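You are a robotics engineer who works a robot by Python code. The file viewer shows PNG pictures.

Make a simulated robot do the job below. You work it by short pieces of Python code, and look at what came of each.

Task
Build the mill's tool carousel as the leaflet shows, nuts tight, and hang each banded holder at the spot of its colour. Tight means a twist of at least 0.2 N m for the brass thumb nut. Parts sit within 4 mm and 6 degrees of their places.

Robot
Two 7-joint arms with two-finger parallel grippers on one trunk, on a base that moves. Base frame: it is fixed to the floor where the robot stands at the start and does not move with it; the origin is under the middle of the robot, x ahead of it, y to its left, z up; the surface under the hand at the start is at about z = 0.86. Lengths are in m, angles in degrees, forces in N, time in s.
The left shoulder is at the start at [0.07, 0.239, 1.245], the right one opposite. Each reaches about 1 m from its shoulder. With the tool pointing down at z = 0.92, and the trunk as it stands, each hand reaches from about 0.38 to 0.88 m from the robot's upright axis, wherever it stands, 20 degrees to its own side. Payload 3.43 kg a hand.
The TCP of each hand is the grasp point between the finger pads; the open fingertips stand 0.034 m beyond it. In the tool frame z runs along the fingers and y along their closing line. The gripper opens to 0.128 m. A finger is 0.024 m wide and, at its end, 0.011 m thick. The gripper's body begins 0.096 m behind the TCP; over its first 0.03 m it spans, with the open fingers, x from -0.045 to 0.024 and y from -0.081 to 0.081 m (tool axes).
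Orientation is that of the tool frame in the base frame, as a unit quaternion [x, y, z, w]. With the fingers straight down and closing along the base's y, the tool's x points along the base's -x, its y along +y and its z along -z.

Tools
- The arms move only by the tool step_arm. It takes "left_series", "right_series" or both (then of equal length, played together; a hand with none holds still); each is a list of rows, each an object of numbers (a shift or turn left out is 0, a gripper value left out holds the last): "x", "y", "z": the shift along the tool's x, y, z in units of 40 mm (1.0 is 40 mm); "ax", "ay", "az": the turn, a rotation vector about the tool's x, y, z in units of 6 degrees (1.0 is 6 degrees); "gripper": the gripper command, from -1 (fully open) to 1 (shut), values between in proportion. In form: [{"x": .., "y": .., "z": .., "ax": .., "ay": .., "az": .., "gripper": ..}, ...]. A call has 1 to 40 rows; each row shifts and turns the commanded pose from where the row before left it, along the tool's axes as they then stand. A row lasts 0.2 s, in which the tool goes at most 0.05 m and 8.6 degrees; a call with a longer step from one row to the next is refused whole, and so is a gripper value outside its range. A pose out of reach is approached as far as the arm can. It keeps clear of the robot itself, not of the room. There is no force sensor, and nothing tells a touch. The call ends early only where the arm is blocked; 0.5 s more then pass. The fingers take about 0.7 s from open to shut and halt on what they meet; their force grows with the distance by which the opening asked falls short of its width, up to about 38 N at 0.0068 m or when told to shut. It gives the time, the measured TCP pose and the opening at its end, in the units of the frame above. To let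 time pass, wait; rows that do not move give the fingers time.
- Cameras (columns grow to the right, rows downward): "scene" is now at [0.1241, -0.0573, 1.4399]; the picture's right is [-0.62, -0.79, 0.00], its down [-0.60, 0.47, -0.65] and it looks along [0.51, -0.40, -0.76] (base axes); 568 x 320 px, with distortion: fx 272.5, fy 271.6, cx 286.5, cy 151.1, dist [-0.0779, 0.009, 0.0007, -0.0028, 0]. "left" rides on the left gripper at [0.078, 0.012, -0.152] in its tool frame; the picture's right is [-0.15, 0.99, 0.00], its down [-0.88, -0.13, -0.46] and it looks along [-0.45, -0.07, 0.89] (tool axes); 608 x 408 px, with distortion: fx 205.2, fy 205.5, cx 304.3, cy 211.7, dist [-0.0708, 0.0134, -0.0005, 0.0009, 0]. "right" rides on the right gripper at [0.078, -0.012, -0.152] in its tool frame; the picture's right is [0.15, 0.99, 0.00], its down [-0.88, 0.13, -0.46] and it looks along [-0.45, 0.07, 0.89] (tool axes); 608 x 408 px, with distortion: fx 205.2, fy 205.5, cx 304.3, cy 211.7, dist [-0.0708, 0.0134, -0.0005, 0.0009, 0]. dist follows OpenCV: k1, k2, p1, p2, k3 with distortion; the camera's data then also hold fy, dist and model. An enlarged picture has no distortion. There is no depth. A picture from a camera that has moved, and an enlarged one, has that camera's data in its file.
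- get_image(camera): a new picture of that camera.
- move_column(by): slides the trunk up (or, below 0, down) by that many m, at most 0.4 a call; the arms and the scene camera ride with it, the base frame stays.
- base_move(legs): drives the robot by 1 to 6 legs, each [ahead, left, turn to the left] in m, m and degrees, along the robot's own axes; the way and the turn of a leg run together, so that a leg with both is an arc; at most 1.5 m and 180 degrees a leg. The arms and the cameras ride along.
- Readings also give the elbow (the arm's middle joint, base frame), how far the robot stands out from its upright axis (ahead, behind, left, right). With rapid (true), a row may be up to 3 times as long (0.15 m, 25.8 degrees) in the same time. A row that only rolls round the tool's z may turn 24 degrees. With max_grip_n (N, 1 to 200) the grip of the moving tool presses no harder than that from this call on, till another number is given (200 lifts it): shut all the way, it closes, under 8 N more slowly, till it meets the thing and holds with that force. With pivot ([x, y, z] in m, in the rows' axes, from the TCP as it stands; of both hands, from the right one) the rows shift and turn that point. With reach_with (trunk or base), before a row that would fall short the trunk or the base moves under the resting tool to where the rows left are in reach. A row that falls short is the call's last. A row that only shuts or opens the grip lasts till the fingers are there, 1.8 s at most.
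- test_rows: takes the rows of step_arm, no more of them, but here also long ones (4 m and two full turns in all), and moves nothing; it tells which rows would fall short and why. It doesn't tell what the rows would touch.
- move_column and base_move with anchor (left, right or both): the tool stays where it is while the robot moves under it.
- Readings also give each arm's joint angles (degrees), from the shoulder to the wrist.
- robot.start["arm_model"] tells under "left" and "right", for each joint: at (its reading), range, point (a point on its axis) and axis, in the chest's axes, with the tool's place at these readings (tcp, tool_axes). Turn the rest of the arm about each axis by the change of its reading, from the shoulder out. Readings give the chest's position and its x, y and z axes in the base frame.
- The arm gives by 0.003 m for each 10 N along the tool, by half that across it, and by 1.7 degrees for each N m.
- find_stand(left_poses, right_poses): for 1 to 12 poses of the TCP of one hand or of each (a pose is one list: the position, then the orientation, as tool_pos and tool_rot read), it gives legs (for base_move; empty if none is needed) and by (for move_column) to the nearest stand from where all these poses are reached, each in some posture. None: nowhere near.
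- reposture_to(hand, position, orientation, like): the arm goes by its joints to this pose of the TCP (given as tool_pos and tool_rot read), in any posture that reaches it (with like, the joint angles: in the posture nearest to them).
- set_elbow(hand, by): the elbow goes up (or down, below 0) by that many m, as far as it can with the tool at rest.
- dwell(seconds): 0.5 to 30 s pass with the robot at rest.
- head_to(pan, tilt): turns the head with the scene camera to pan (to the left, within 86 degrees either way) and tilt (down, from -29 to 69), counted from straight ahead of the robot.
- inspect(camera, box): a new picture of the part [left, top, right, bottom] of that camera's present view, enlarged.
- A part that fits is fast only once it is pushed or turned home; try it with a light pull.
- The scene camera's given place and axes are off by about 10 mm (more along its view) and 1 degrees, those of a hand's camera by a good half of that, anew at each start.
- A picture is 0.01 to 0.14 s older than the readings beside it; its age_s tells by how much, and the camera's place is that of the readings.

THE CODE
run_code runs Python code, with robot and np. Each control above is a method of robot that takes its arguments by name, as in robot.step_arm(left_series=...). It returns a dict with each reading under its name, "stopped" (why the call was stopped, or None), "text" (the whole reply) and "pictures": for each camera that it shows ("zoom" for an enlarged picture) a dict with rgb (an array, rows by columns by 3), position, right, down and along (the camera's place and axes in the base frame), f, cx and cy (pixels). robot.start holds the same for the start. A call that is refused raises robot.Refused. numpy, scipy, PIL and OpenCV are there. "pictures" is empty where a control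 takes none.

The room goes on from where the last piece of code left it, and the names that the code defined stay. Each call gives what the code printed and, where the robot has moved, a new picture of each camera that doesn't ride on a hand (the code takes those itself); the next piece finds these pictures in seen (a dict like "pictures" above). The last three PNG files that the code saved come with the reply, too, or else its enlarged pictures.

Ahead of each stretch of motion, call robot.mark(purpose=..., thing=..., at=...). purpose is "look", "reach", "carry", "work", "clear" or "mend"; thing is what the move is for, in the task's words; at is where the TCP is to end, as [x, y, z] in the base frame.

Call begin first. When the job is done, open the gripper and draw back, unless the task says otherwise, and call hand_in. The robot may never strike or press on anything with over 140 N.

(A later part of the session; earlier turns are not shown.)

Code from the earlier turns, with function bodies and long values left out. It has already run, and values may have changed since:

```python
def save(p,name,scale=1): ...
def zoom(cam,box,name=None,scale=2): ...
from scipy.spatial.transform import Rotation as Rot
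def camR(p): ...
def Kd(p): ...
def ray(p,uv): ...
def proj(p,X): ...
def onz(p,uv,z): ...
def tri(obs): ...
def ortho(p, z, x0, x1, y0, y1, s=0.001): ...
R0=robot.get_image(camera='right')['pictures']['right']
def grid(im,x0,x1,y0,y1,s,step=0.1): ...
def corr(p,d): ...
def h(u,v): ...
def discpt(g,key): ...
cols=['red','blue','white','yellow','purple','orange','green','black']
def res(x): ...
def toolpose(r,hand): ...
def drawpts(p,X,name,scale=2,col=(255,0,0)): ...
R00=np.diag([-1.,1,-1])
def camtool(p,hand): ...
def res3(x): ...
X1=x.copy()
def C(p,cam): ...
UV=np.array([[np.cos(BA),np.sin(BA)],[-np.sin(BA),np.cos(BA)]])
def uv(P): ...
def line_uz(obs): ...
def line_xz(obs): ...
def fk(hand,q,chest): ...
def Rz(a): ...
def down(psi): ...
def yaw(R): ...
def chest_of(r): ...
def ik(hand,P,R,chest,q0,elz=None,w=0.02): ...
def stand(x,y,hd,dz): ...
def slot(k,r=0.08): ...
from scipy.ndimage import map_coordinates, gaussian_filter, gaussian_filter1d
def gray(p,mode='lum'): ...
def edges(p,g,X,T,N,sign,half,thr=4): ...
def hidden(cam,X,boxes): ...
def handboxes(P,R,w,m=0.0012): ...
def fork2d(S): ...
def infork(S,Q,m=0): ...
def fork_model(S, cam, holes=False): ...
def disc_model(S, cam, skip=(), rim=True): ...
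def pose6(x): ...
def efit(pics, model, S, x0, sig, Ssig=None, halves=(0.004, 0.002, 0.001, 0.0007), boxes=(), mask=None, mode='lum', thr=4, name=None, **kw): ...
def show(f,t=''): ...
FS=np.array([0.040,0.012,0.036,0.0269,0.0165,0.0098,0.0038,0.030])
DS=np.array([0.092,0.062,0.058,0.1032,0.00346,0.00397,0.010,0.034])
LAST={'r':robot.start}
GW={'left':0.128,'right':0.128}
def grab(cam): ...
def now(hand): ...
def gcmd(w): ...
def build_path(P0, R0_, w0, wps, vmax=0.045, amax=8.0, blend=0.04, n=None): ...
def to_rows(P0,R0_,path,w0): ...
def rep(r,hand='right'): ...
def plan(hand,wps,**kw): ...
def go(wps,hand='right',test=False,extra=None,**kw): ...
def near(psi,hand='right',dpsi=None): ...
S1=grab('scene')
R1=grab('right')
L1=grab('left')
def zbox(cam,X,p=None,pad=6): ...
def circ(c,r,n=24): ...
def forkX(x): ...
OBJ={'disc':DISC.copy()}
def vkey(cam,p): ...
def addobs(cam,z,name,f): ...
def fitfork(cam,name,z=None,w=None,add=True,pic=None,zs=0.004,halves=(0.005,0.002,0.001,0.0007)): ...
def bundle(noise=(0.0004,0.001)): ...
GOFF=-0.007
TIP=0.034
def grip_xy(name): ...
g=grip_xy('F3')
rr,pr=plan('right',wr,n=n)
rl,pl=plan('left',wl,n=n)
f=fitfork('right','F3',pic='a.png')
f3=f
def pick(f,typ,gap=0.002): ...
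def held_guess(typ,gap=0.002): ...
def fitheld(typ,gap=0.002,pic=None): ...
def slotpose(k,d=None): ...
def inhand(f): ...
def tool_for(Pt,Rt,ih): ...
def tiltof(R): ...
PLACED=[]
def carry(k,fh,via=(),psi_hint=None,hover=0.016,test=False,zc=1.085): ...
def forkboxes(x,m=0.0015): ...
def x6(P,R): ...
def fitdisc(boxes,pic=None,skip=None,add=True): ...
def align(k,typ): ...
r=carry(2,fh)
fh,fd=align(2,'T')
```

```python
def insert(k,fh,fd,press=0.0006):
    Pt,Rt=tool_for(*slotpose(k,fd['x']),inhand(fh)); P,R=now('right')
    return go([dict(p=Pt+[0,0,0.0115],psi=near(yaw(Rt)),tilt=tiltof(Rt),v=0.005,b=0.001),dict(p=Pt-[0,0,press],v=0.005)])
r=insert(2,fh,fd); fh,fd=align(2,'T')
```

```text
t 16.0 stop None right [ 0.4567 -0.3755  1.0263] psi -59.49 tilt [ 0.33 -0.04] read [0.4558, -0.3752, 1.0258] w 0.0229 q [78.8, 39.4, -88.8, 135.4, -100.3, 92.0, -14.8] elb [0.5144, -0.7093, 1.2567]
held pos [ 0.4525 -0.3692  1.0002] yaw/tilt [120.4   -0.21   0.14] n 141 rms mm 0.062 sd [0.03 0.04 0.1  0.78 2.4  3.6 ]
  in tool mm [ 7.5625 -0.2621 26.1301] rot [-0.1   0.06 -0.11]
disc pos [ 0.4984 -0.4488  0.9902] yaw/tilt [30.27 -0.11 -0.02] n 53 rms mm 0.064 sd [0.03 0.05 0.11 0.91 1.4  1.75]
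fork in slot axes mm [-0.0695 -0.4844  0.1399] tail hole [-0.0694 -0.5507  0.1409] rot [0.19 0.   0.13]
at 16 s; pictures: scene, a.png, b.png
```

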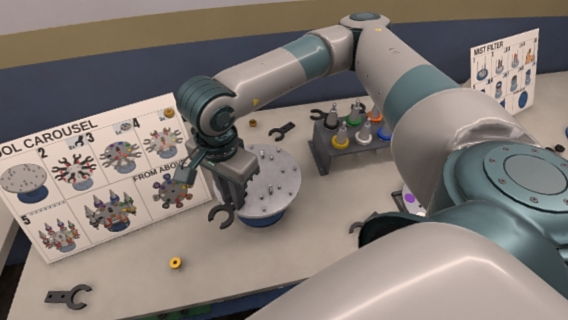

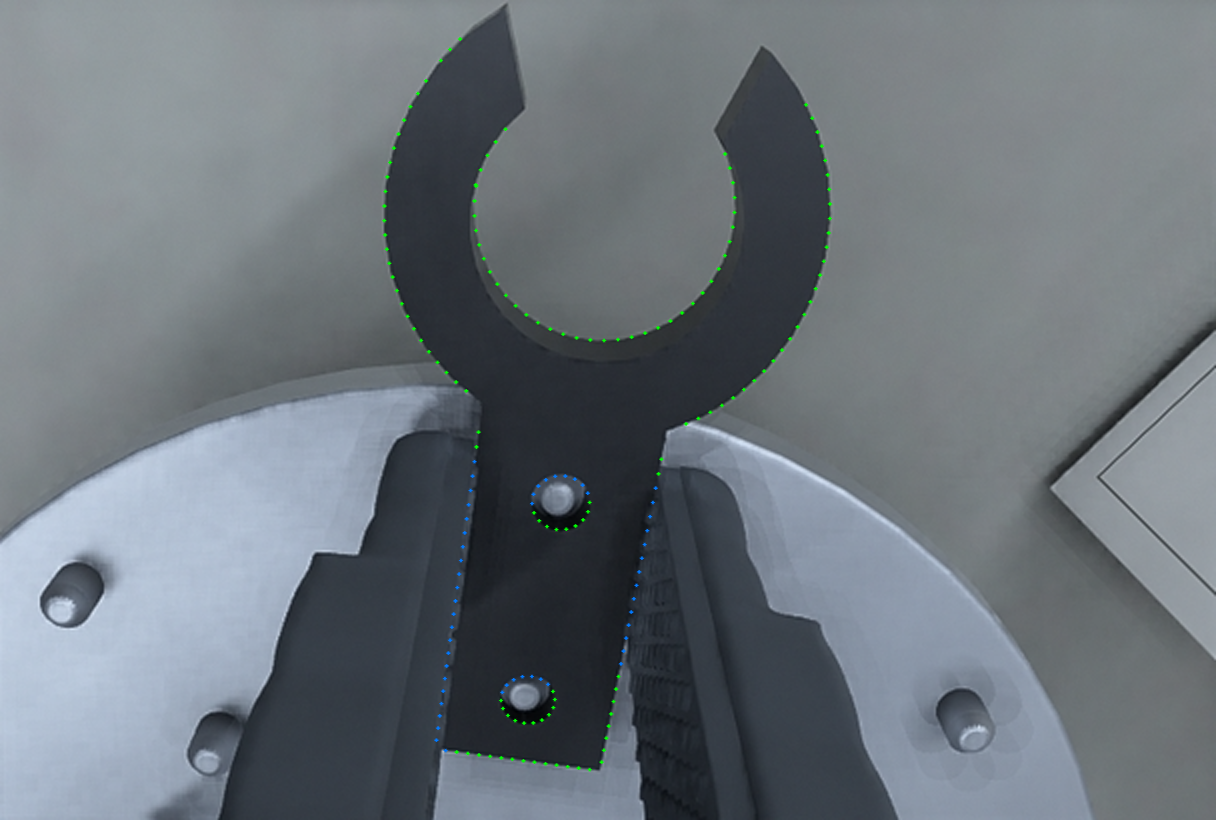

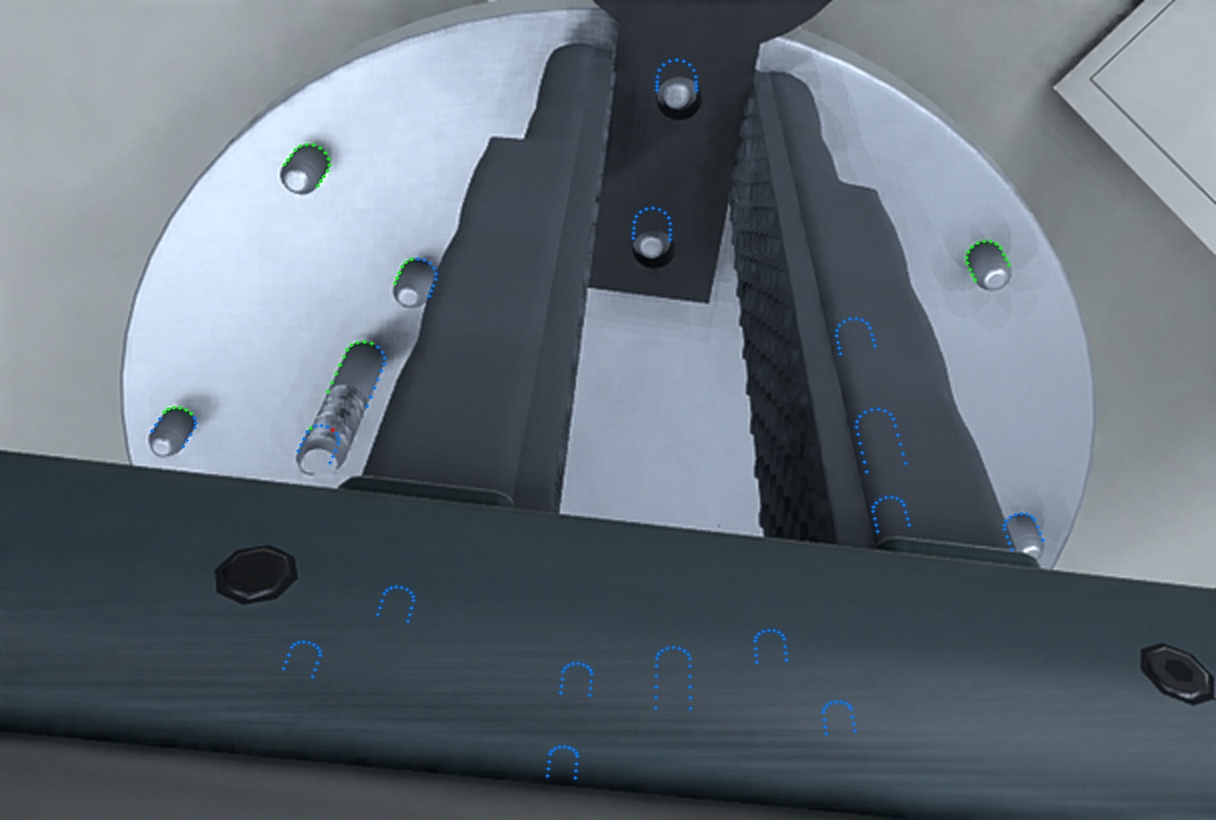

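```python
HOLD=dict(zip(cols,X1[43:59].reshape(8,2)+[-0.001,0.0003]))
RACK=dict(HOLD); HUNG={}; STATE=dict(cover=False,nuts=[])
def holder_cloud(c,zb):
    return np.vstack([circ([*c,zb+z],r,12) for z,r in((0,.023),(.016,.023),(.02,.016),(.04,.013),(.064,.009),(.078,.006),(.089,.006))])
def env():
    E={}
    t,y=np.meshgrid(np.linspace(0,1,40),np.linspace(-0.341,0.085,50)); t=t.ravel(); y=y.ravel()
    E['leaflet']=np.vstack([np.c_[0.572+0.157*t,y,0.86+0.261*t],np.c_[0.75-0.04*t,y*0.55-0.06,0.86+0.22*t]])
    for c,p in RACK.items(): E['rack_'+c]=holder_cloud(p,0.949)
    for c,p in HUNG.items(): E['hung_'+c]=holder_cloud(p,1.0)
    u,v=np.meshgrid(np.linspace(0.65,0.795,15),np.linspace(-0.80,-0.505,30)); E['rack']=np.c_[np.c_[u.ravel(),v.ravel()]@UV,np.full(u.size,0.949)]
    d=OBJ['disc']; E['disc']=np.vstack([circ(d[:3],r,60) for r in(0.104,0.08,0.05,0.02)])
    E['studs']=np.vstack([circ([*(d[:2]+0.058*np.array([np.cos(d[3]+k*np.pi/4),np.sin(d[3]+k*np.pi/4)])),z],0.004,8) for k in(0.5,3.5,6.5) for z in(1.0,1.012,1.024)])
    if PLACED: E['forks']=np.vstack([forkX(x6(*slotpose(k))) for k in PLACED])
    if STATE['cover']: E['knob']=np.vstack([circ([*d[:2],z],0.01,12) for z in(1.01,1.02,1.035)])
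    v,z=np.meshgrid(np.linspace(-1,0.3,130),np.linspace(0.86,1.45,30)); E['wall']=np.c_[np.c_[np.full(v.size,1.008),v.ravel()]@UV,z.ravel()]
    return E
def boxd(Q,lo,hi): return np.linalg.norm(np.maximum(0,np.maximum(np.array(lo)-Q,Q-np.array(hi))),axis=1)
def clear(path,chest=None,held=None,skip=(),lim=0.035):
    chest=chest or chest_of(LAST['r']); sh=chest[0]+chest[1]@[0.0653,-0.2367,0.001]; E=env(); best={}
    path=np.array([a+(b-a)*t for a,b in zip(path[:-1],path[1:]) for t in(0,0.33,0.67)]+[path[-1]]); dd=[]
    for k in path:
        P=k[:3]; R=down(k[3]); w=max(k[7],0.022)/2; W=P+[0,0,0.236]; D=np.linalg.norm(W-sh); dd.append(D)
        a=(W-sh)/D; s=np.cross(a,[0,0,1]); s/=np.linalg.norm(s); l=np.clip((D*D+0.432**2-0.335**2)/(2*D),0,0.432); el=sh+a*l+s*np.sqrt(0.432**2-l*l)
        for n,X in E.items():
            if n in skip: continue
            Q=(X-P)@R; Qa=np.c_[Q[:,0],np.abs(Q[:,1]),Q[:,2]]
            tt=np.clip((X-W)@(el-W)/0.335**2,0,1)
            parts={'finger':np.minimum(boxd(Qa,[-.012,w,-.01],[.012,w+.011,.034]),boxd(Qa,[-.012,w,-.1],[.012,w+.018,.004])),'body':boxd(Q,[-.05,-.085,-.17],[.035,.085,-.096]),'cam':boxd(Q,[.055,-.032,-.21],[.115,.008,-.135]),
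              'wrist':np.hypot(np.maximum(0,np.hypot(Q[:,0],Q[:,1])-0.06),np.maximum(0,np.maximum(Q[:,2]+0.17,-0.3-Q[:,2]))),'forearm':np.linalg.norm(X-W-tt[:,None]*(el-W),axis=1)-0.055}
            if held is not None: parts['held']=boxd(Q,*held)
            for pn,dv in parts.items():
                m=dv.min()
                if m<best.get((pn,n),(lim,))[0]: best[(pn,n)]=(m,P.round(3))
    print('shoulder-wrist %.3f..%.3f'%(min(dd),max(dd)),{k:(round(v[0]*1e3),tuple(map(float,v[1]))) for k,v in sorted(best.items(),key=lambda a:a[1][0])})
def check(wps,**kw):
    rows,path=plan('right',wps); clear(path,**kw); print(len(rows),'rows:',robot.test_rows(right_series=rows[:40])['text'])
def release(k,w=0.034):
    robot.mark(purpose='clear',thing='fork',at=list(now('right')[0]))
    r=robot.step_arm(right_series=[dict(gripper=gcmd(w))]); GW['right']=w; PLACED.append(k); LAST['r']=r; print('width',r['right_gripper_width'])
def hover_wp(name,typ,hint=None):
    g=grip_xy(name); psi=np.degrees(OBJ[name][3])-(180 if typ=='T' else 0); ref=yaw(now('right')[1])+(hint or 0)
    return g,ref+((psi-ref+180)%360-180)
g,psi=hover_wp('F7','R'); P,R=now('right')
wp=[dict(p=[P[0],P[1],1.085],v=0.03,b=0.025,w=0.034),dict(p=[0.62,-0.43,1.085],psi=-30,b=0.08,tilt=[0,0,0]),dict(p=[0.80,-0.42,1.07],psi=psi,w=0.044,b=0.05),dict(p=[*g,0.98],b=0.02),dict(p=[*g,0.945])]
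check(wp)
```

```text
shoulder-wrist 0.361..0.713 {('finger', 'disc'): (14, (0.457, -0.375, 1.038)), ('cam', 'leaflet'): (19, (0.811, -0.375, 0.945)), ('finger', 'studs'): (28, (0.548, -0.406, 1.085)), ('wrist', 'leaflet'): (29, (0.811, -0.375, 0.945))}
14 rows: every row is in reach
at 16 s; pictures: scene
```

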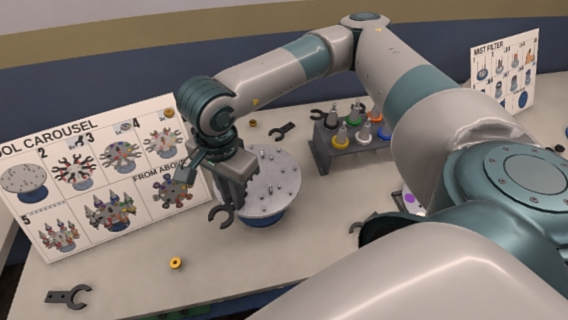

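```python
release(2); robot.mark(purpose='reach',thing='fork',at=[*g,0.896])
r=go(wp); f=fitfork('right','F7',pic='a.png'); zoom('scene',[150,20,330,220],'b.png')
```

```text
width 0.0338
t 20.2 stop None right [ 0.8135 -0.3737  0.9469] psi -3.74 tilt [ 0.07 -0.18] read [0.8122, -0.3736, 0.9467] w 0.0436 q [77.8, 22.3, -87.7, 56.5, -98.3, 81.6, -131.7] elb [0.5526, -0.5878, 1.2401]
right F7 pos [ 0.8187 -0.3755  0.8699] yaw/tilt [-3.9   0.01  0.01] n 158 rms mm 0.063 sd [0.05 0.02 0.15 0.57 1.78 1.67]
at 20 s; pictures: scene, a.png, b.png
```

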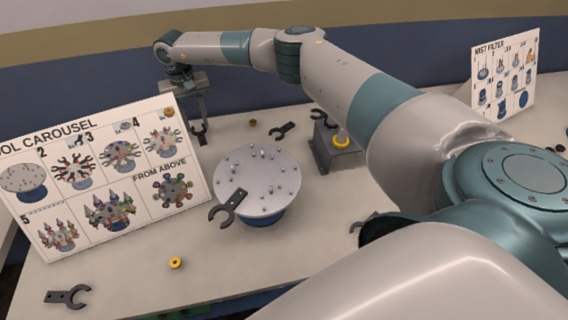

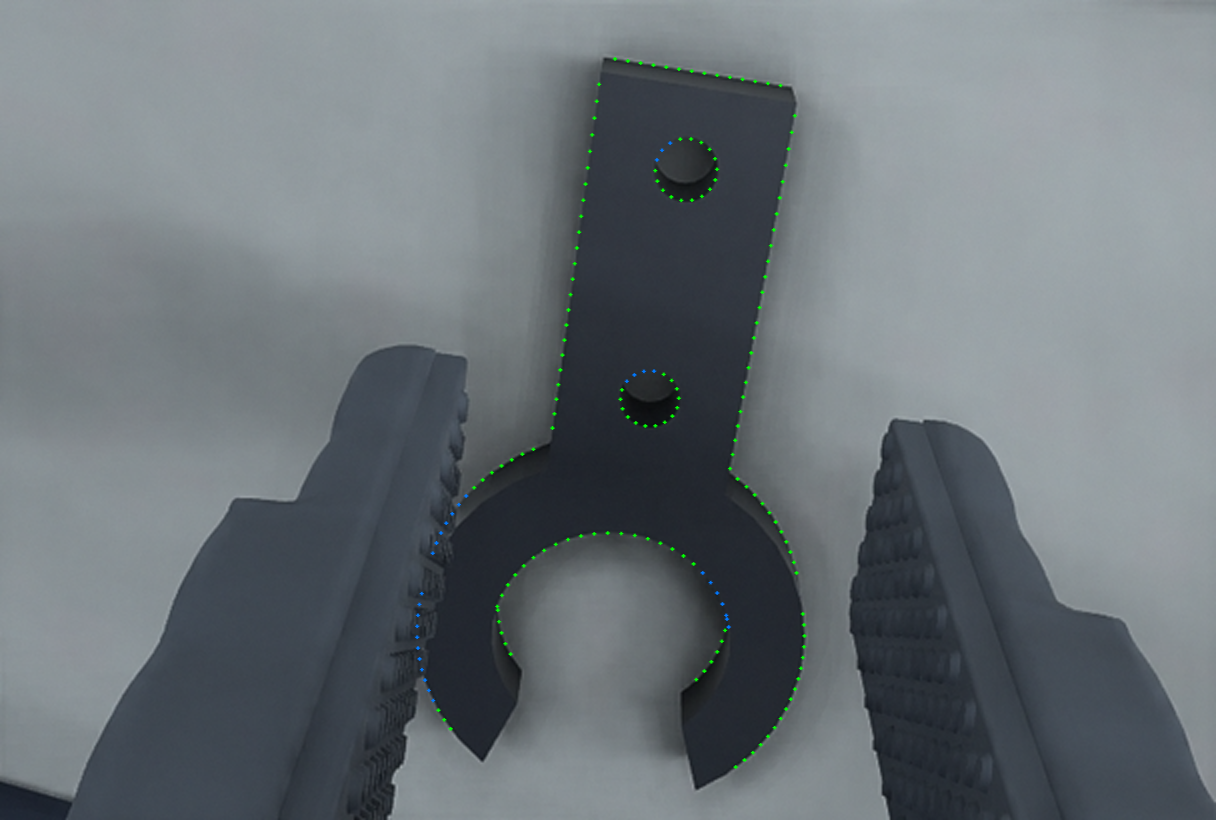

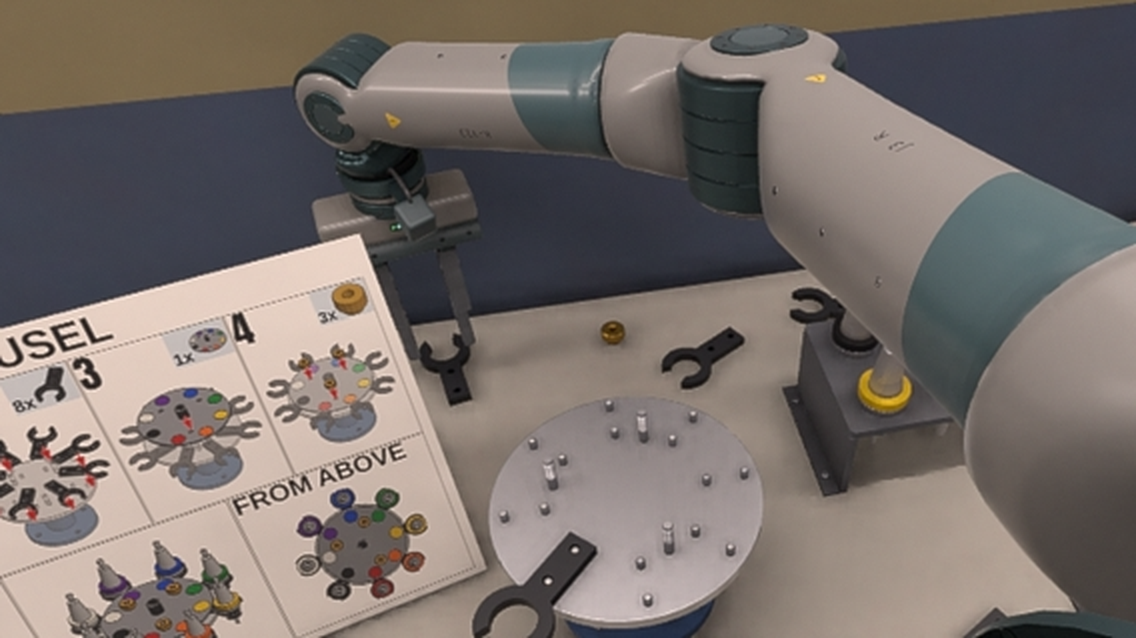

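```python
r=pick(f,'R'); fh=fitheld('R')
P,R=now('right')
if 0.021<r['right_gripper_width']<0.025 and fh['n']>60:
    via=[dict(p=[P[0],P[1],0.94],v=0.03,b=0.025),dict(p=[0.79,-0.44,1.085],b=0.06)]
    r=carry(6,fh,via); fh,fd=align(6,'R')
```

```text
t 22.4 stop None right [ 0.8111 -0.3743  0.8961] psi -3.93 tilt [ 0.07 -0.13] read [0.8105, -0.3744, 0.8955] w 0.0224 q [74.2, 20.5, -88.5, 52.2, -99.6, 77.5, -133.6] elb [0.5436, -0.5746, 1.213]
aim [ 0.8117 -0.375 ] 0.8959284122022193 -3.8974778799568885
held pos [ 0.8176 -0.375   0.8705] yaw/tilt [-4.01  0.15  0.09] n 87 rms mm 0.083 sd [0.07 0.03 0.2  0.99 5.69 3.8 ]
  in tool mm [-6.4309 -0.2744 25.5776] rot [ 0.21  0.23 -0.08]
t 26.2 stop None right [ 0.5408 -0.5234  1.0398] psi -59.66 tilt [-0.1   0.38] read [0.5424, -0.5214, 1.0403] w 0.0224 q [79.7, 61.7, -85.6, 126.6, -96.6, 88.7, -45.6] elb [0.4191, -0.8411, 1.2865]
held pos [ 0.5439 -0.529   1.0138] yaw/tilt [-59.68   0.37  -0.06] n 68 rms mm 0.115 sd [0.05 0.05 0.22 1.   6.31 4.4 ]
  in tool mm [-6.5144 -0.2125 25.9857] rot [ 0.14 -0.1  -0.02]
disc pos [ 0.4974 -0.4488  0.9895] yaw/tilt [30.26 -0.11 -0.1 ] n 219 rms mm 0.061 sd [0.02 0.01 0.05 0.16 0.94 0.87]
fork in slot axes mm [ 0.7774 -0.2492 14.0462] tail hole [ 0.7783 -0.2807 14.2701] rot [0.21 0.43 0.06]
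at 26 s; pictures: scene, a.png, b.png
```

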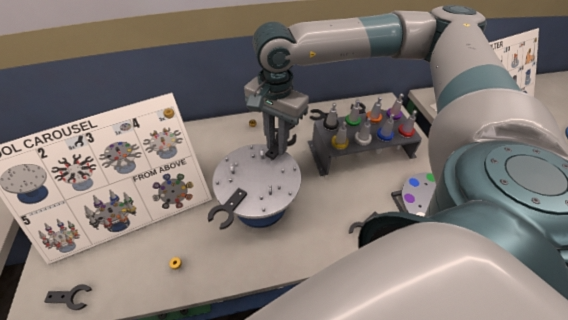

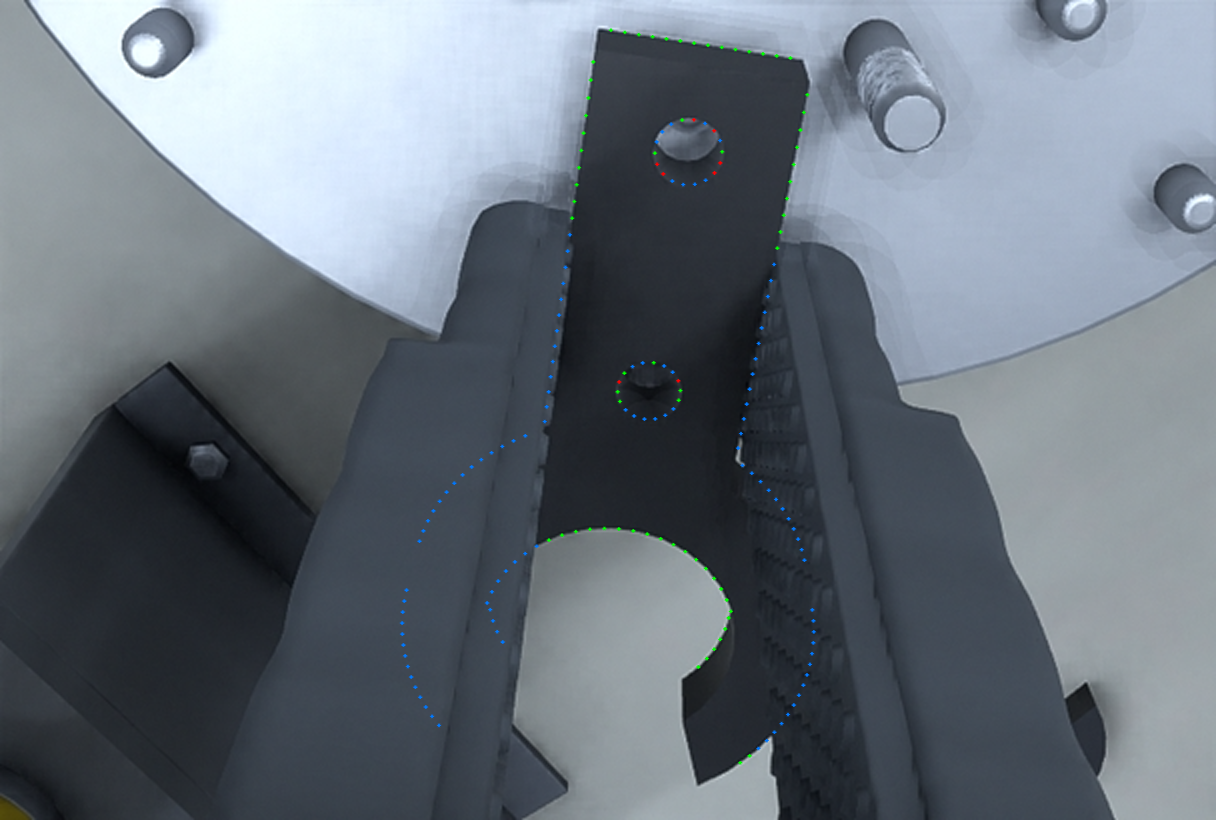

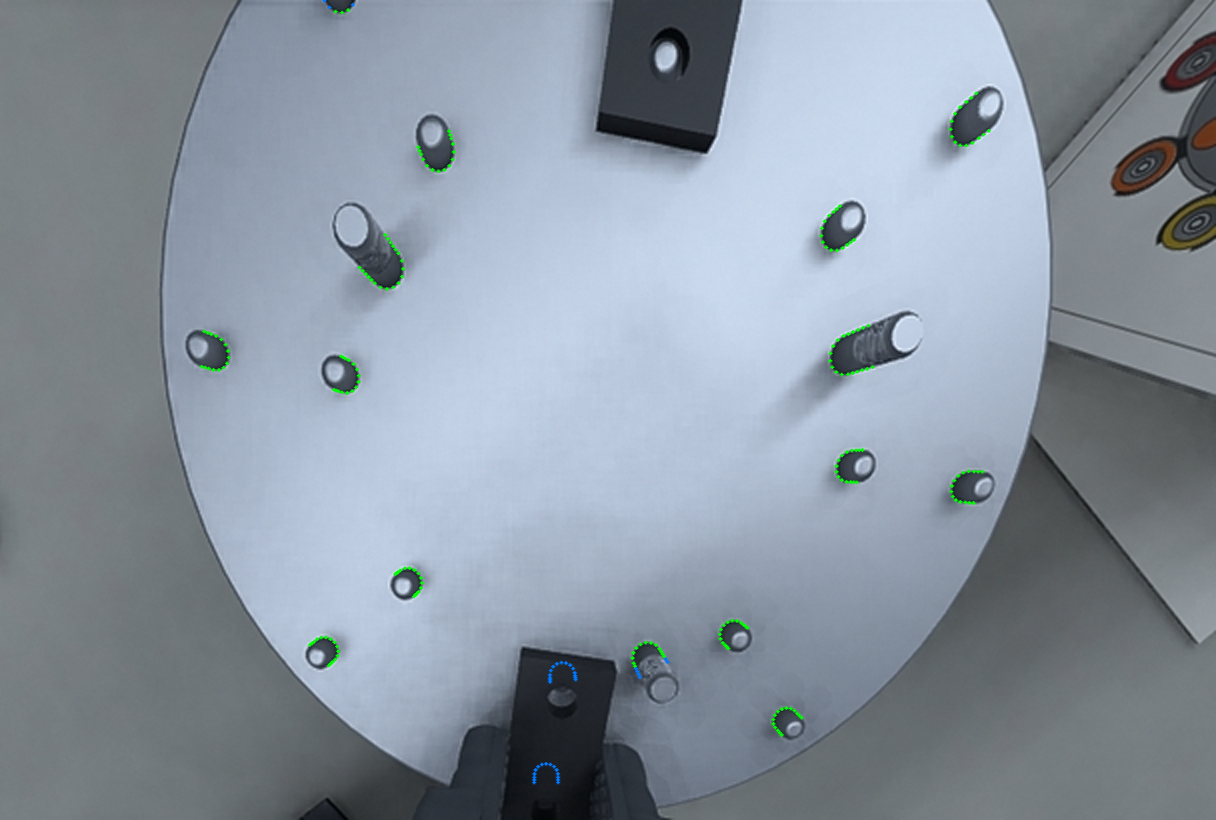

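```python
r=insert(6,fh,fd); fh,fd=align(6,'R')
def next_wp(name,typ,hint=None,via=(),w=0.044,zc=1.085):
    g,psi=hover_wp(name,typ,hint); P,R=now('right')
    return g,[dict(p=[P[0],P[1],zc],v=0.03,b=0.025,w=0.034)]+list(via)+[dict(p=[*g,zc-0.01],psi=psi,w=w,b=0.06,tilt=[0,0,0]),dict(p=[*g,0.945])]
g,wp=next_wp('F4','T'); check(wp)
```

```text
t 27.7 stop None right [ 0.5409 -0.5218  1.0263] psi -59.75 tilt [ 0.21 -0.17] read [0.5409, -0.5216, 1.0268] w 0.0224 q [78.3, 61.1, -86.4, 126.4, -98.7, 88.2, -45.0] elb [0.4212, -0.8381, 1.2811]
held pos [ 0.544  -0.5276  1.0008] yaw/tilt [-59.7    0.48   0.07] n 78 rms mm 0.057 sd [0.05 0.06 0.21 0.96 5.23 4.42]
  in tool mm [-6.4426 -0.2311 25.5069] rot [0.39 0.61 0.05]
disc pos [ 0.4977 -0.4479  0.9902] yaw/tilt [30.18 -0.09  0.02] n 215 rms mm 0.052 sd [0.02 0.01 0.05 0.16 0.89 0.96]
fork in slot axes mm [ 0.1636 -0.1147  0.5278] tail hole [ 0.1649 -0.1811  0.7965] rot [0.24 0.51 0.13]
shoulder-wrist 0.411..0.622 {('finger', 'disc'): (14, (0.541, -0.522, 1.038)), ('finger', 'studs'): (16, (0.541, -0.522, 1.038))}
11 rows: every row is in reach
at 28 s; pictures: scene, a.png, b.png
```

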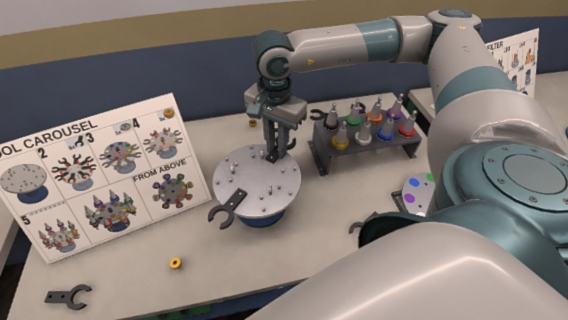

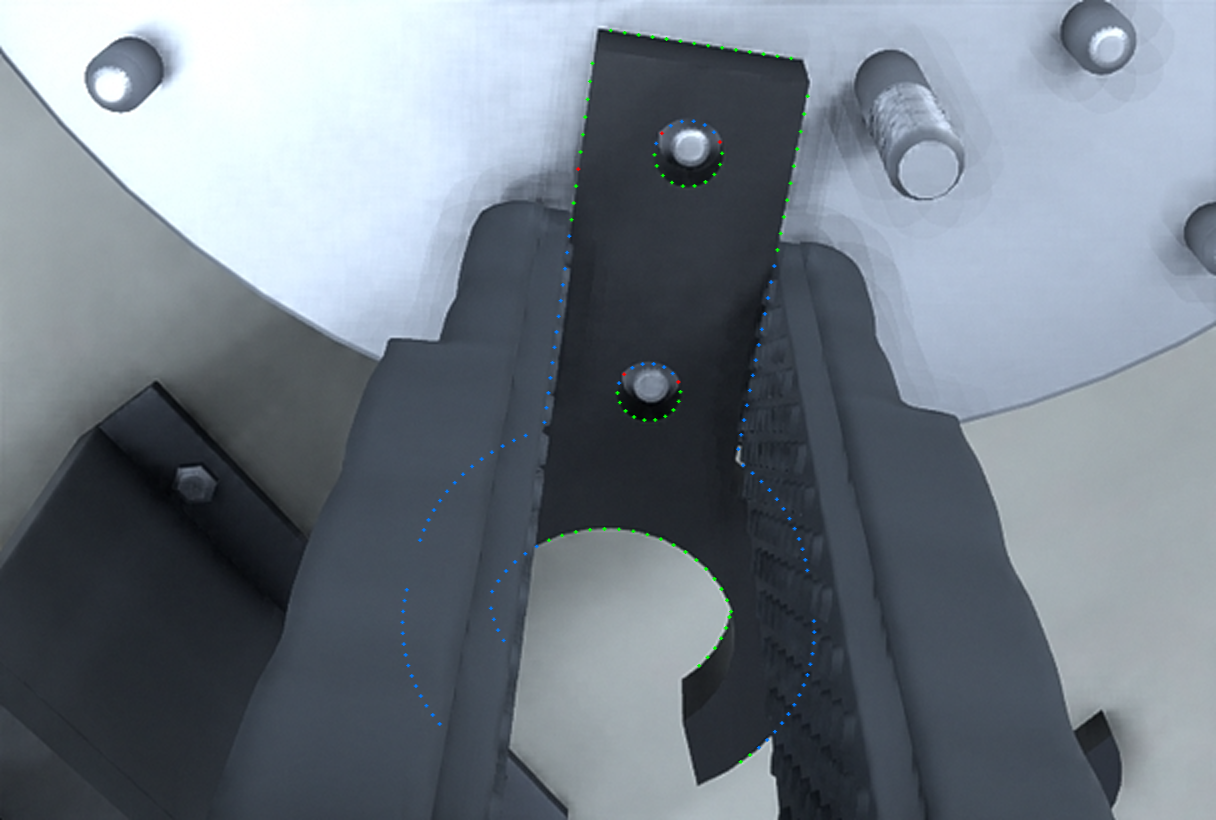

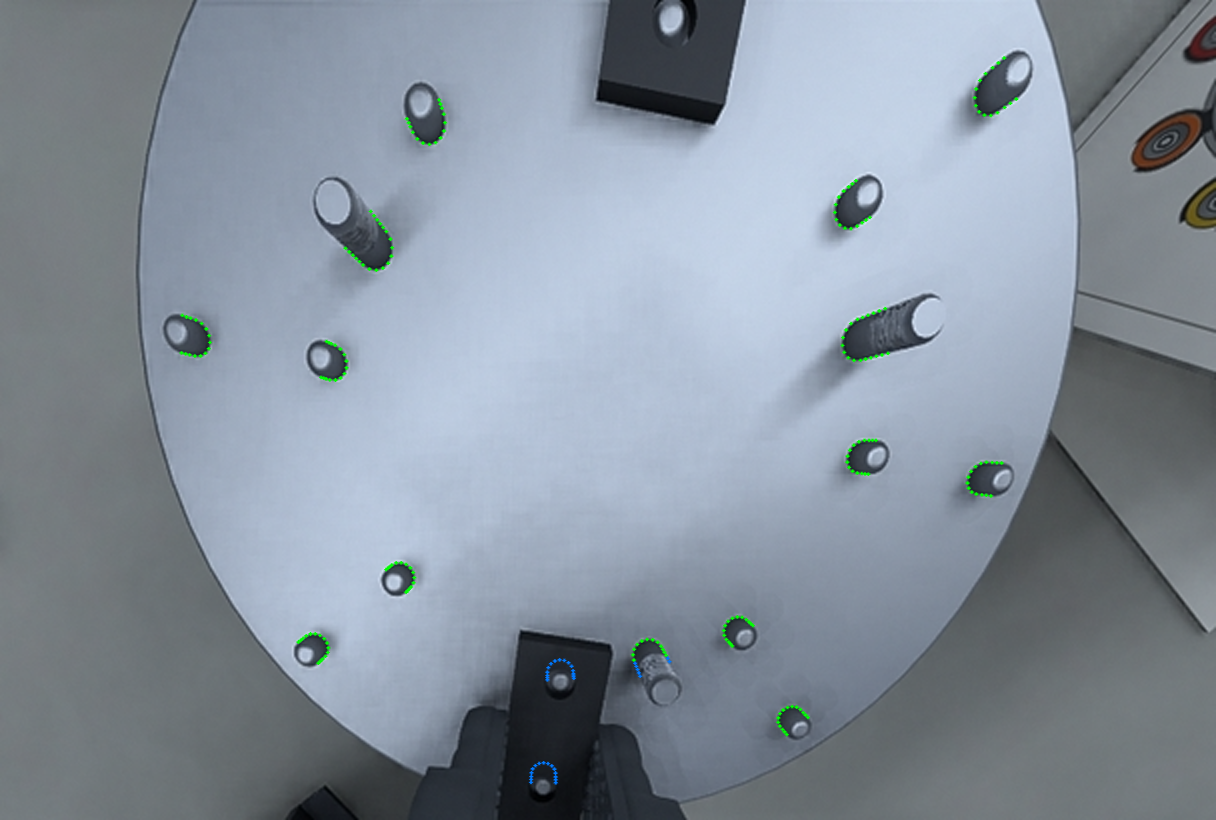

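```python
def fetch(name,typ,k,wp,g,prev,via=None,hint=None):
    global fh,fd,f
    if prev is not None: release(prev)
    robot.mark(purpose='reach',thing='fork',at=[*g,0.896])
    r=go(wp); assert not r['stopped']
    f=fitfork('right',name); assert f['n']>100 and f['rms']<0.00015 and np.linalg.norm(f['x'][:3]-OBJ[name][:3])<0.005
    r=pick(f,typ); assert not r['stopped']; fh=fitheld(typ)
    assert 0.021<r['right_gripper_width']<0.025 and fh['n']>60
    r=carry(k,fh,via() if via else (),psi_hint=hint); assert not r['stopped']
    fh,fd=align(k,typ)
fetch('F4','T',1,wp,g,6)
```

```text
width 0.0336
t 31.0 stop None right [ 0.722  -0.6436  0.9445] psi -74.81 tilt [0.04 0.06] read [0.7206, -0.6427, 0.9459] w 0.0439 q [74.1, 57.0, -87.1, 83.9, -97.6, 78.6, -67.9] elb [0.4372, -0.8184, 1.2553]
right F4 pos [ 0.7204 -0.6369  0.8698] yaw/tilt [105.39  -0.04  -0.02] n 188 rms mm 0.062 sd [0.02 0.04 0.12 0.52 1.51 1.8 ]
t 33.3 stop None right [ 0.7211 -0.6435  0.8951] psi -74.85 tilt [ 0.2  -0.04] read [0.7212, -0.6434, 0.8962] w 0.023 q [69.9, 55.3, -87.8, 80.6, -99.2, 74.2, -68.8] elb [0.4397, -0.8085, 1.2319]
aim [ 0.7223 -0.6437] 0.8958183199397538 -74.60960009240829
held pos [ 0.7191 -0.637   0.8695] yaw/tilt [104.57  -0.19  -0.07] n 137 rms mm 0.062 sd [0.03 0.04 0.1  0.87 1.98 4.16]
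  in tool mm [ 6.8463 -0.1933 25.5815] rot [-0.21  0.16 -0.58]
t 37.1 stop None right [ 0.5202 -0.367   1.042 ] psi -103.85 tilt [-0.15  0.19] read [0.5194, -0.3664, 1.0435] w 0.0229 q [81.3, 39.4, -87.3, 125.4, -97.5, 91.3, 19.6] elb [0.5145, -0.7038, 1.2743]
held pos [ 0.5217 -0.3602  1.0164] yaw/tilt [75.66 -0.08 -0.34] n 137 rms mm 0.066 sd [0.03 0.04 0.1  0.75 2.23 3.72]
  in tool mm [ 6.9187 -0.2279 25.5507] rot [-0.2   0.19 -0.48]
disc pos [ 0.499  -0.4482  0.9895] yaw/tilt [30.3  -0.   -0.02] n 45 rms mm 0.047 sd [0.03 0.07 0.13 1.13 1.97 1.85]
fork in slot axes mm [-1.1351  0.3587 16.9497] tail hole [-1.1345  0.168  16.9472] rot [-0.34 -0.01  0.36]
at 37 s; pictures: scene, a.png, b.png
```

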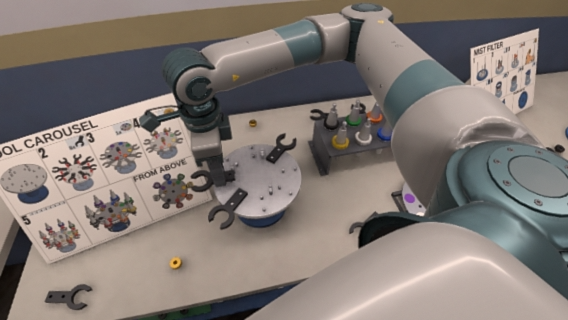

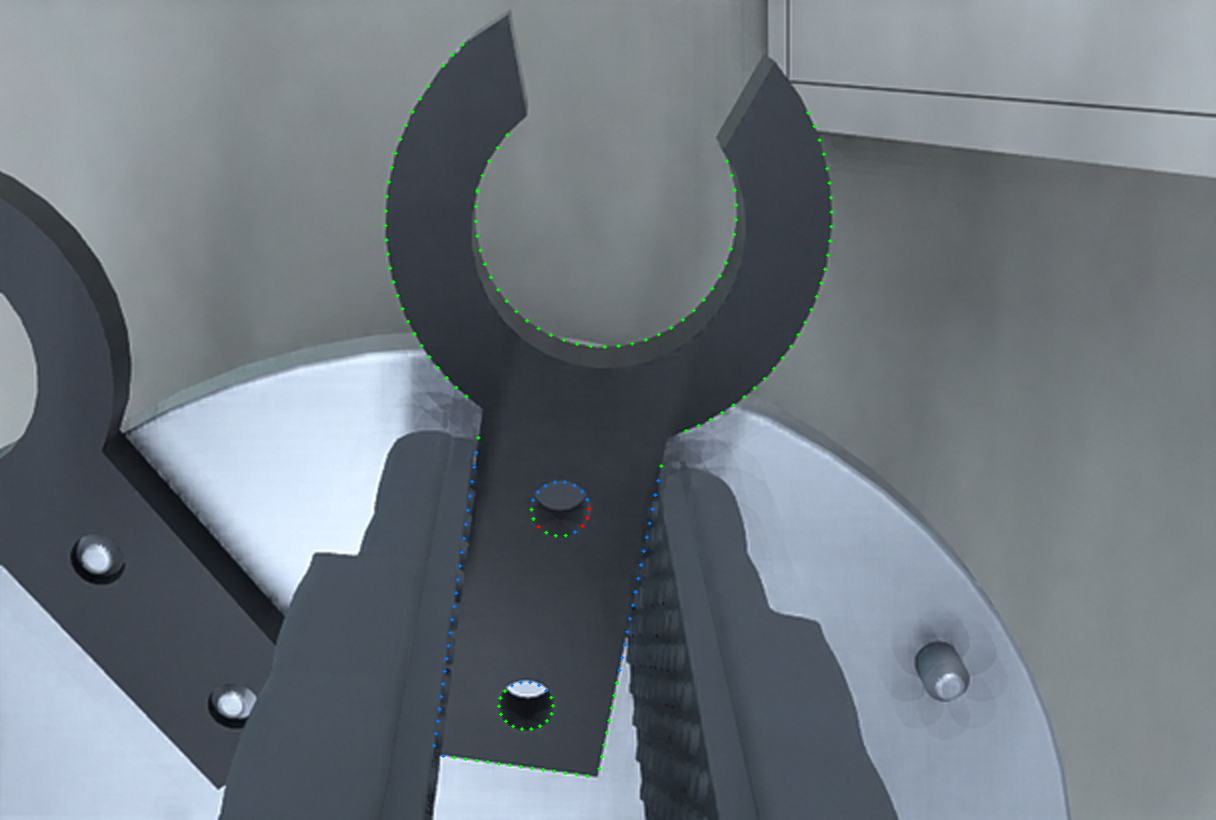

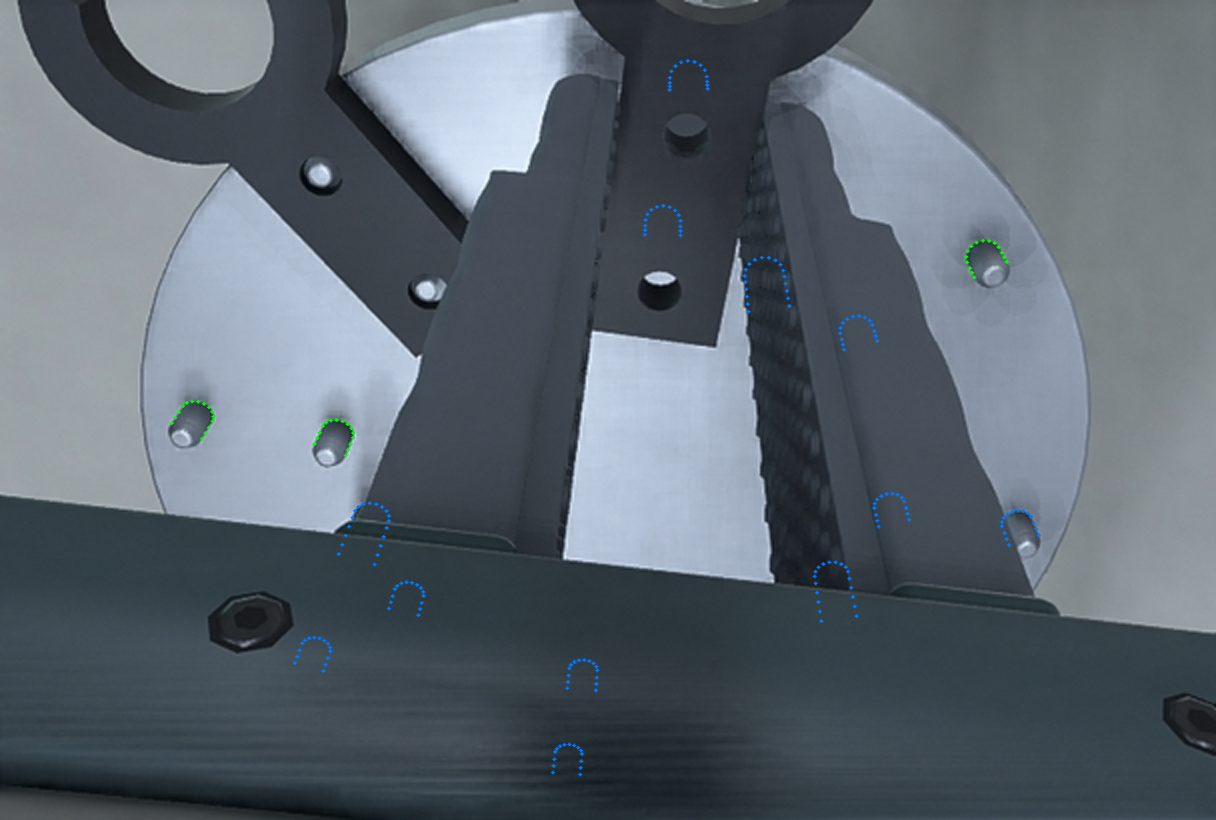

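```python
r=insert(1,fh,fd); fh,fd=align(1,'T')
g,wp=next_wp('F5','T',zc=1.105); wp[-2]['b']=0.04; check(wp)
clear(np.array([np.r_[g,z,wp[-2]['psi'],0,0,0,0.044] for z in(0.945,0.896)]))
```

```text
t 38.6 stop None right [ 0.5188 -0.3665  1.0253] psi -104.32 tilt [-0.05  0.1 ] read [0.5209, -0.3654, 1.0253] w 0.0229 q [79.7, 39.1, -88.2, 124.6, -99.5, 90.6, 19.7] elb [0.5159, -0.7065, 1.2649]
held pos [ 0.5203 -0.3597  0.9997] yaw/tilt [75.22 -0.12 -0.22] n 145 rms mm 0.075 sd [0.03 0.04 0.1  0.78 2.24 3.71]
  in tool mm [ 6.921  -0.2413 25.5394] rot [-0.19  0.16 -0.45]
disc pos [ 0.4968 -0.4486  0.9899] yaw/tilt [30.36  0.   -0.01] n 18 rms mm 0.057 sd [0.21 0.44 0.62 1.76 1.99 1.98]
fork in slot axes mm [-0.0841 -0.3386 -0.1166] tail hole [-0.084  -0.2683 -0.083 ] rot [-0.23  0.06 -0.13]
shoulder-wrist 0.418..0.665 {('finger', 'disc'): (13, (0.519, -0.367, 1.037)), ('finger', 'studs'): (15, (0.519, -0.367, 1.037)), ('body', 'wall'): (22, (0.711, -0.809, 1.042)), ('finger', 'forks'): (23, (0.519, -0.367, 1.037)), ('body', 'rack_green'): (34, (0.711, -0.809, 0.945))}
18 rows: every row is in reach
shoulder-wrist 0.665..0.677 {('body', 'wall'): (22, (0.711, -0.809, 0.945)), ('body', 'rack_green'): (27, (0.711, -0.809, 0.896))}
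at 39 s; pictures: scene, a.png, b.png
```

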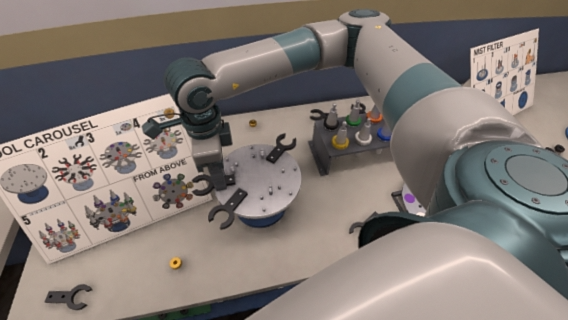

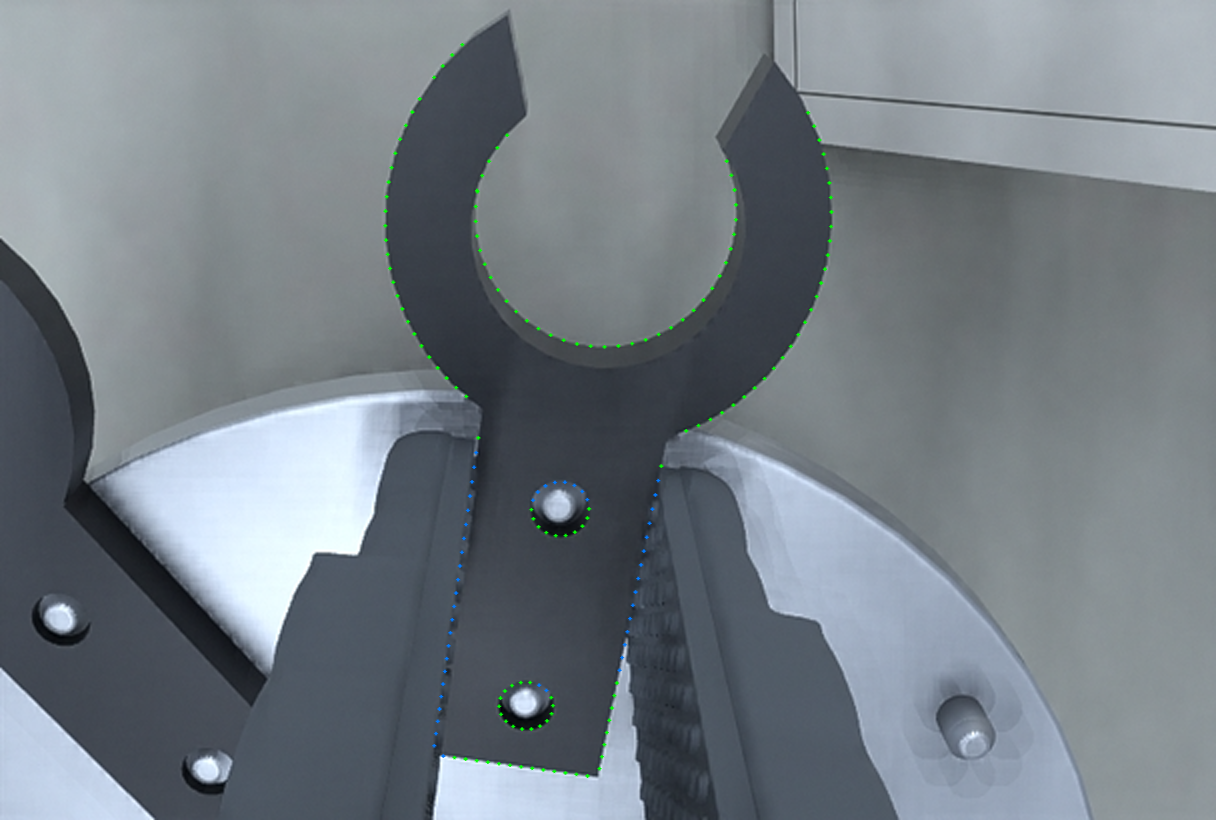

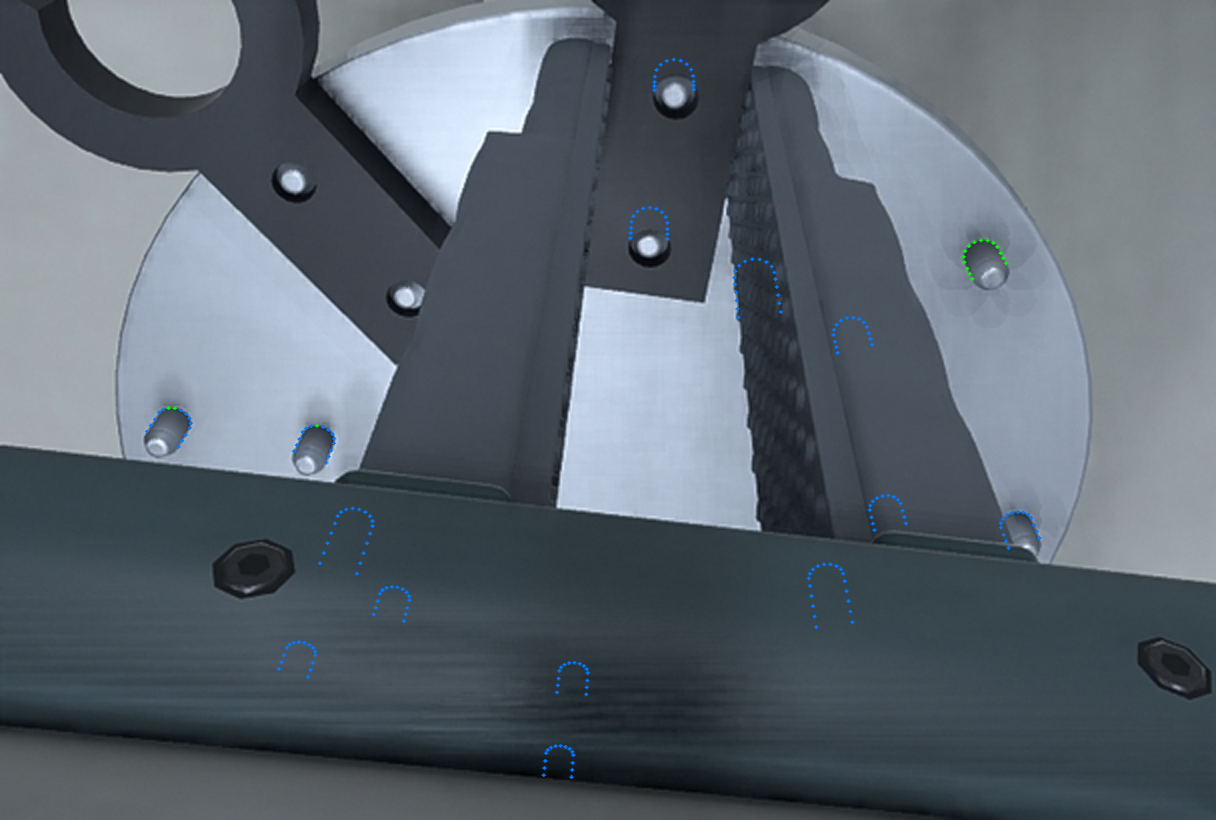

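```python
def stripe(p,cols_,r0,r1):
    a=gaussian_filter(np.asarray(p['rgb']).astype(float),(0.8,0.8,0)); out=[]
    for c in cols_:
        s=a[r0:r1,c,0]-a[r0:r1,c,2]; d=np.abs(np.gradient(s)); i=d.argmax()
        out.append((c,r0+i+(d[i-1]-d[i+1])/(2*(d[i-1]-2*d[i]+d[i+1]))))
    return out
o=[]
for p,cam,c,r0,r1 in((R1,'right',(10,30,60,80),195,262),(L1,'left',(10,40,70),262,305),(R0,'right',(5,25,45),315,350),(S1,'scene',(230,280),15,50)):
    if p is R1: pts=[stripe(p,[x],int(205+0.43*x)-12,int(205+0.43*x)+12)[0] for x in c]
    else: pts=stripe(p,c,r0,r1)
    print(cam,np.round(pts,1).tolist()); o+=[(C(p,cam),x) for x in pts]
print(line_uz(o))
def disc_model2(S,cam,skip=(),rim=False):
    b0,T,N,sg=disc_model(S,cam,skip,False); Xs=[];Ts=[T];Ns=[N]
    for k in skip:
        Rk=Rz(45*k); Pk=Rk@[0.092,0,0.01]; b,t,n,_=fork_model(FS,(cam-Pk)@Rk); X=b(FS)
        i=np.where((X[:,0]<0.02))[0][::2]; Xs.append(X[i]@Rk.T+Pk); Ts.append(t[i]@Rk.T); Ns.append(n[i]@Rk.T)
    Xs=np.vstack(Xs) if Xs else np.zeros((0,3)); N=np.vstack(Ns)
    return (lambda S: np.vstack([b0(S),Xs])),np.vstack(Ts),N,np.ones(len(N))
def fitdisc(boxes,pic=None,add=False):
    z=zbox('right',circ(OBJ['disc'][:3],0.098)); bx=list(boxes)
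    fb=[b for k in PLACED for b in forkboxes(x6(*slotpose(k)),-0.002)]
    f=efit([C(z,'right')],disc_model2,DS,OBJ['disc'],[.002,.002,.001,.004,.002,.002],boxes=bx+fb,skip=tuple(PLACED),name=pic,halves=(0.003,0.0015,0.001,0.0007)); show(f,'disc')
    return f
def handboxes(P,R,w,m=0.0012):
    B=[(P,R,np.array([-0.045,-0.085,-0.14]),np.array([0.0245,0.085,-0.096]))]
    for s in(-1,1):
        for th,z0,z1 in((0.012,-0.01,0.0345),(0.017,-0.1,0.006)):
            y=sorted([s*(w/2-m),s*(w/2+th+m)]); B.append((P,R,np.array([-0.012-m,y[0],z0]),np.array([0.012+m,y[1],z1+m])))
    return B
fh,fd=align(1,'T')
```

```text
right [[10.0, 207.7], [30.0, 216.0], [60.0, 229.1], [80.0, 238.1]]
left [[10.0, 272.9], [40.0, 278.6], [70.0, 284.9]]
right [[5.0, 323.8], [25.0, 327.5], [45.0, 331.6]]
scene [[230.0, 36.9], [280.0, 31.6]]
[0.9935 1.1411]
held pos [ 0.5203 -0.3597  0.9998] yaw/tilt [75.22 -0.12 -0.21] n 145 rms mm 0.076 sd [0.03 0.04 0.1  0.78 2.24 3.72]
  in tool mm [ 6.923 -0.241 25.534] rot [-0.18  0.16 -0.46]
disc pos [ 0.4969 -0.4488  0.9895] yaw/tilt [30.07 -0.27  0.34] n 61 rms mm 0.103 sd [0.03 0.06 0.12 0.74 1.66 1.43]
fork in slot axes mm [0.0682 0.3017 0.8319] tail hole [0.0687 0.2217 0.6782] rot [-0.49 -0.29  0.15]
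at 39 s; pictures: a.png, b.png
```

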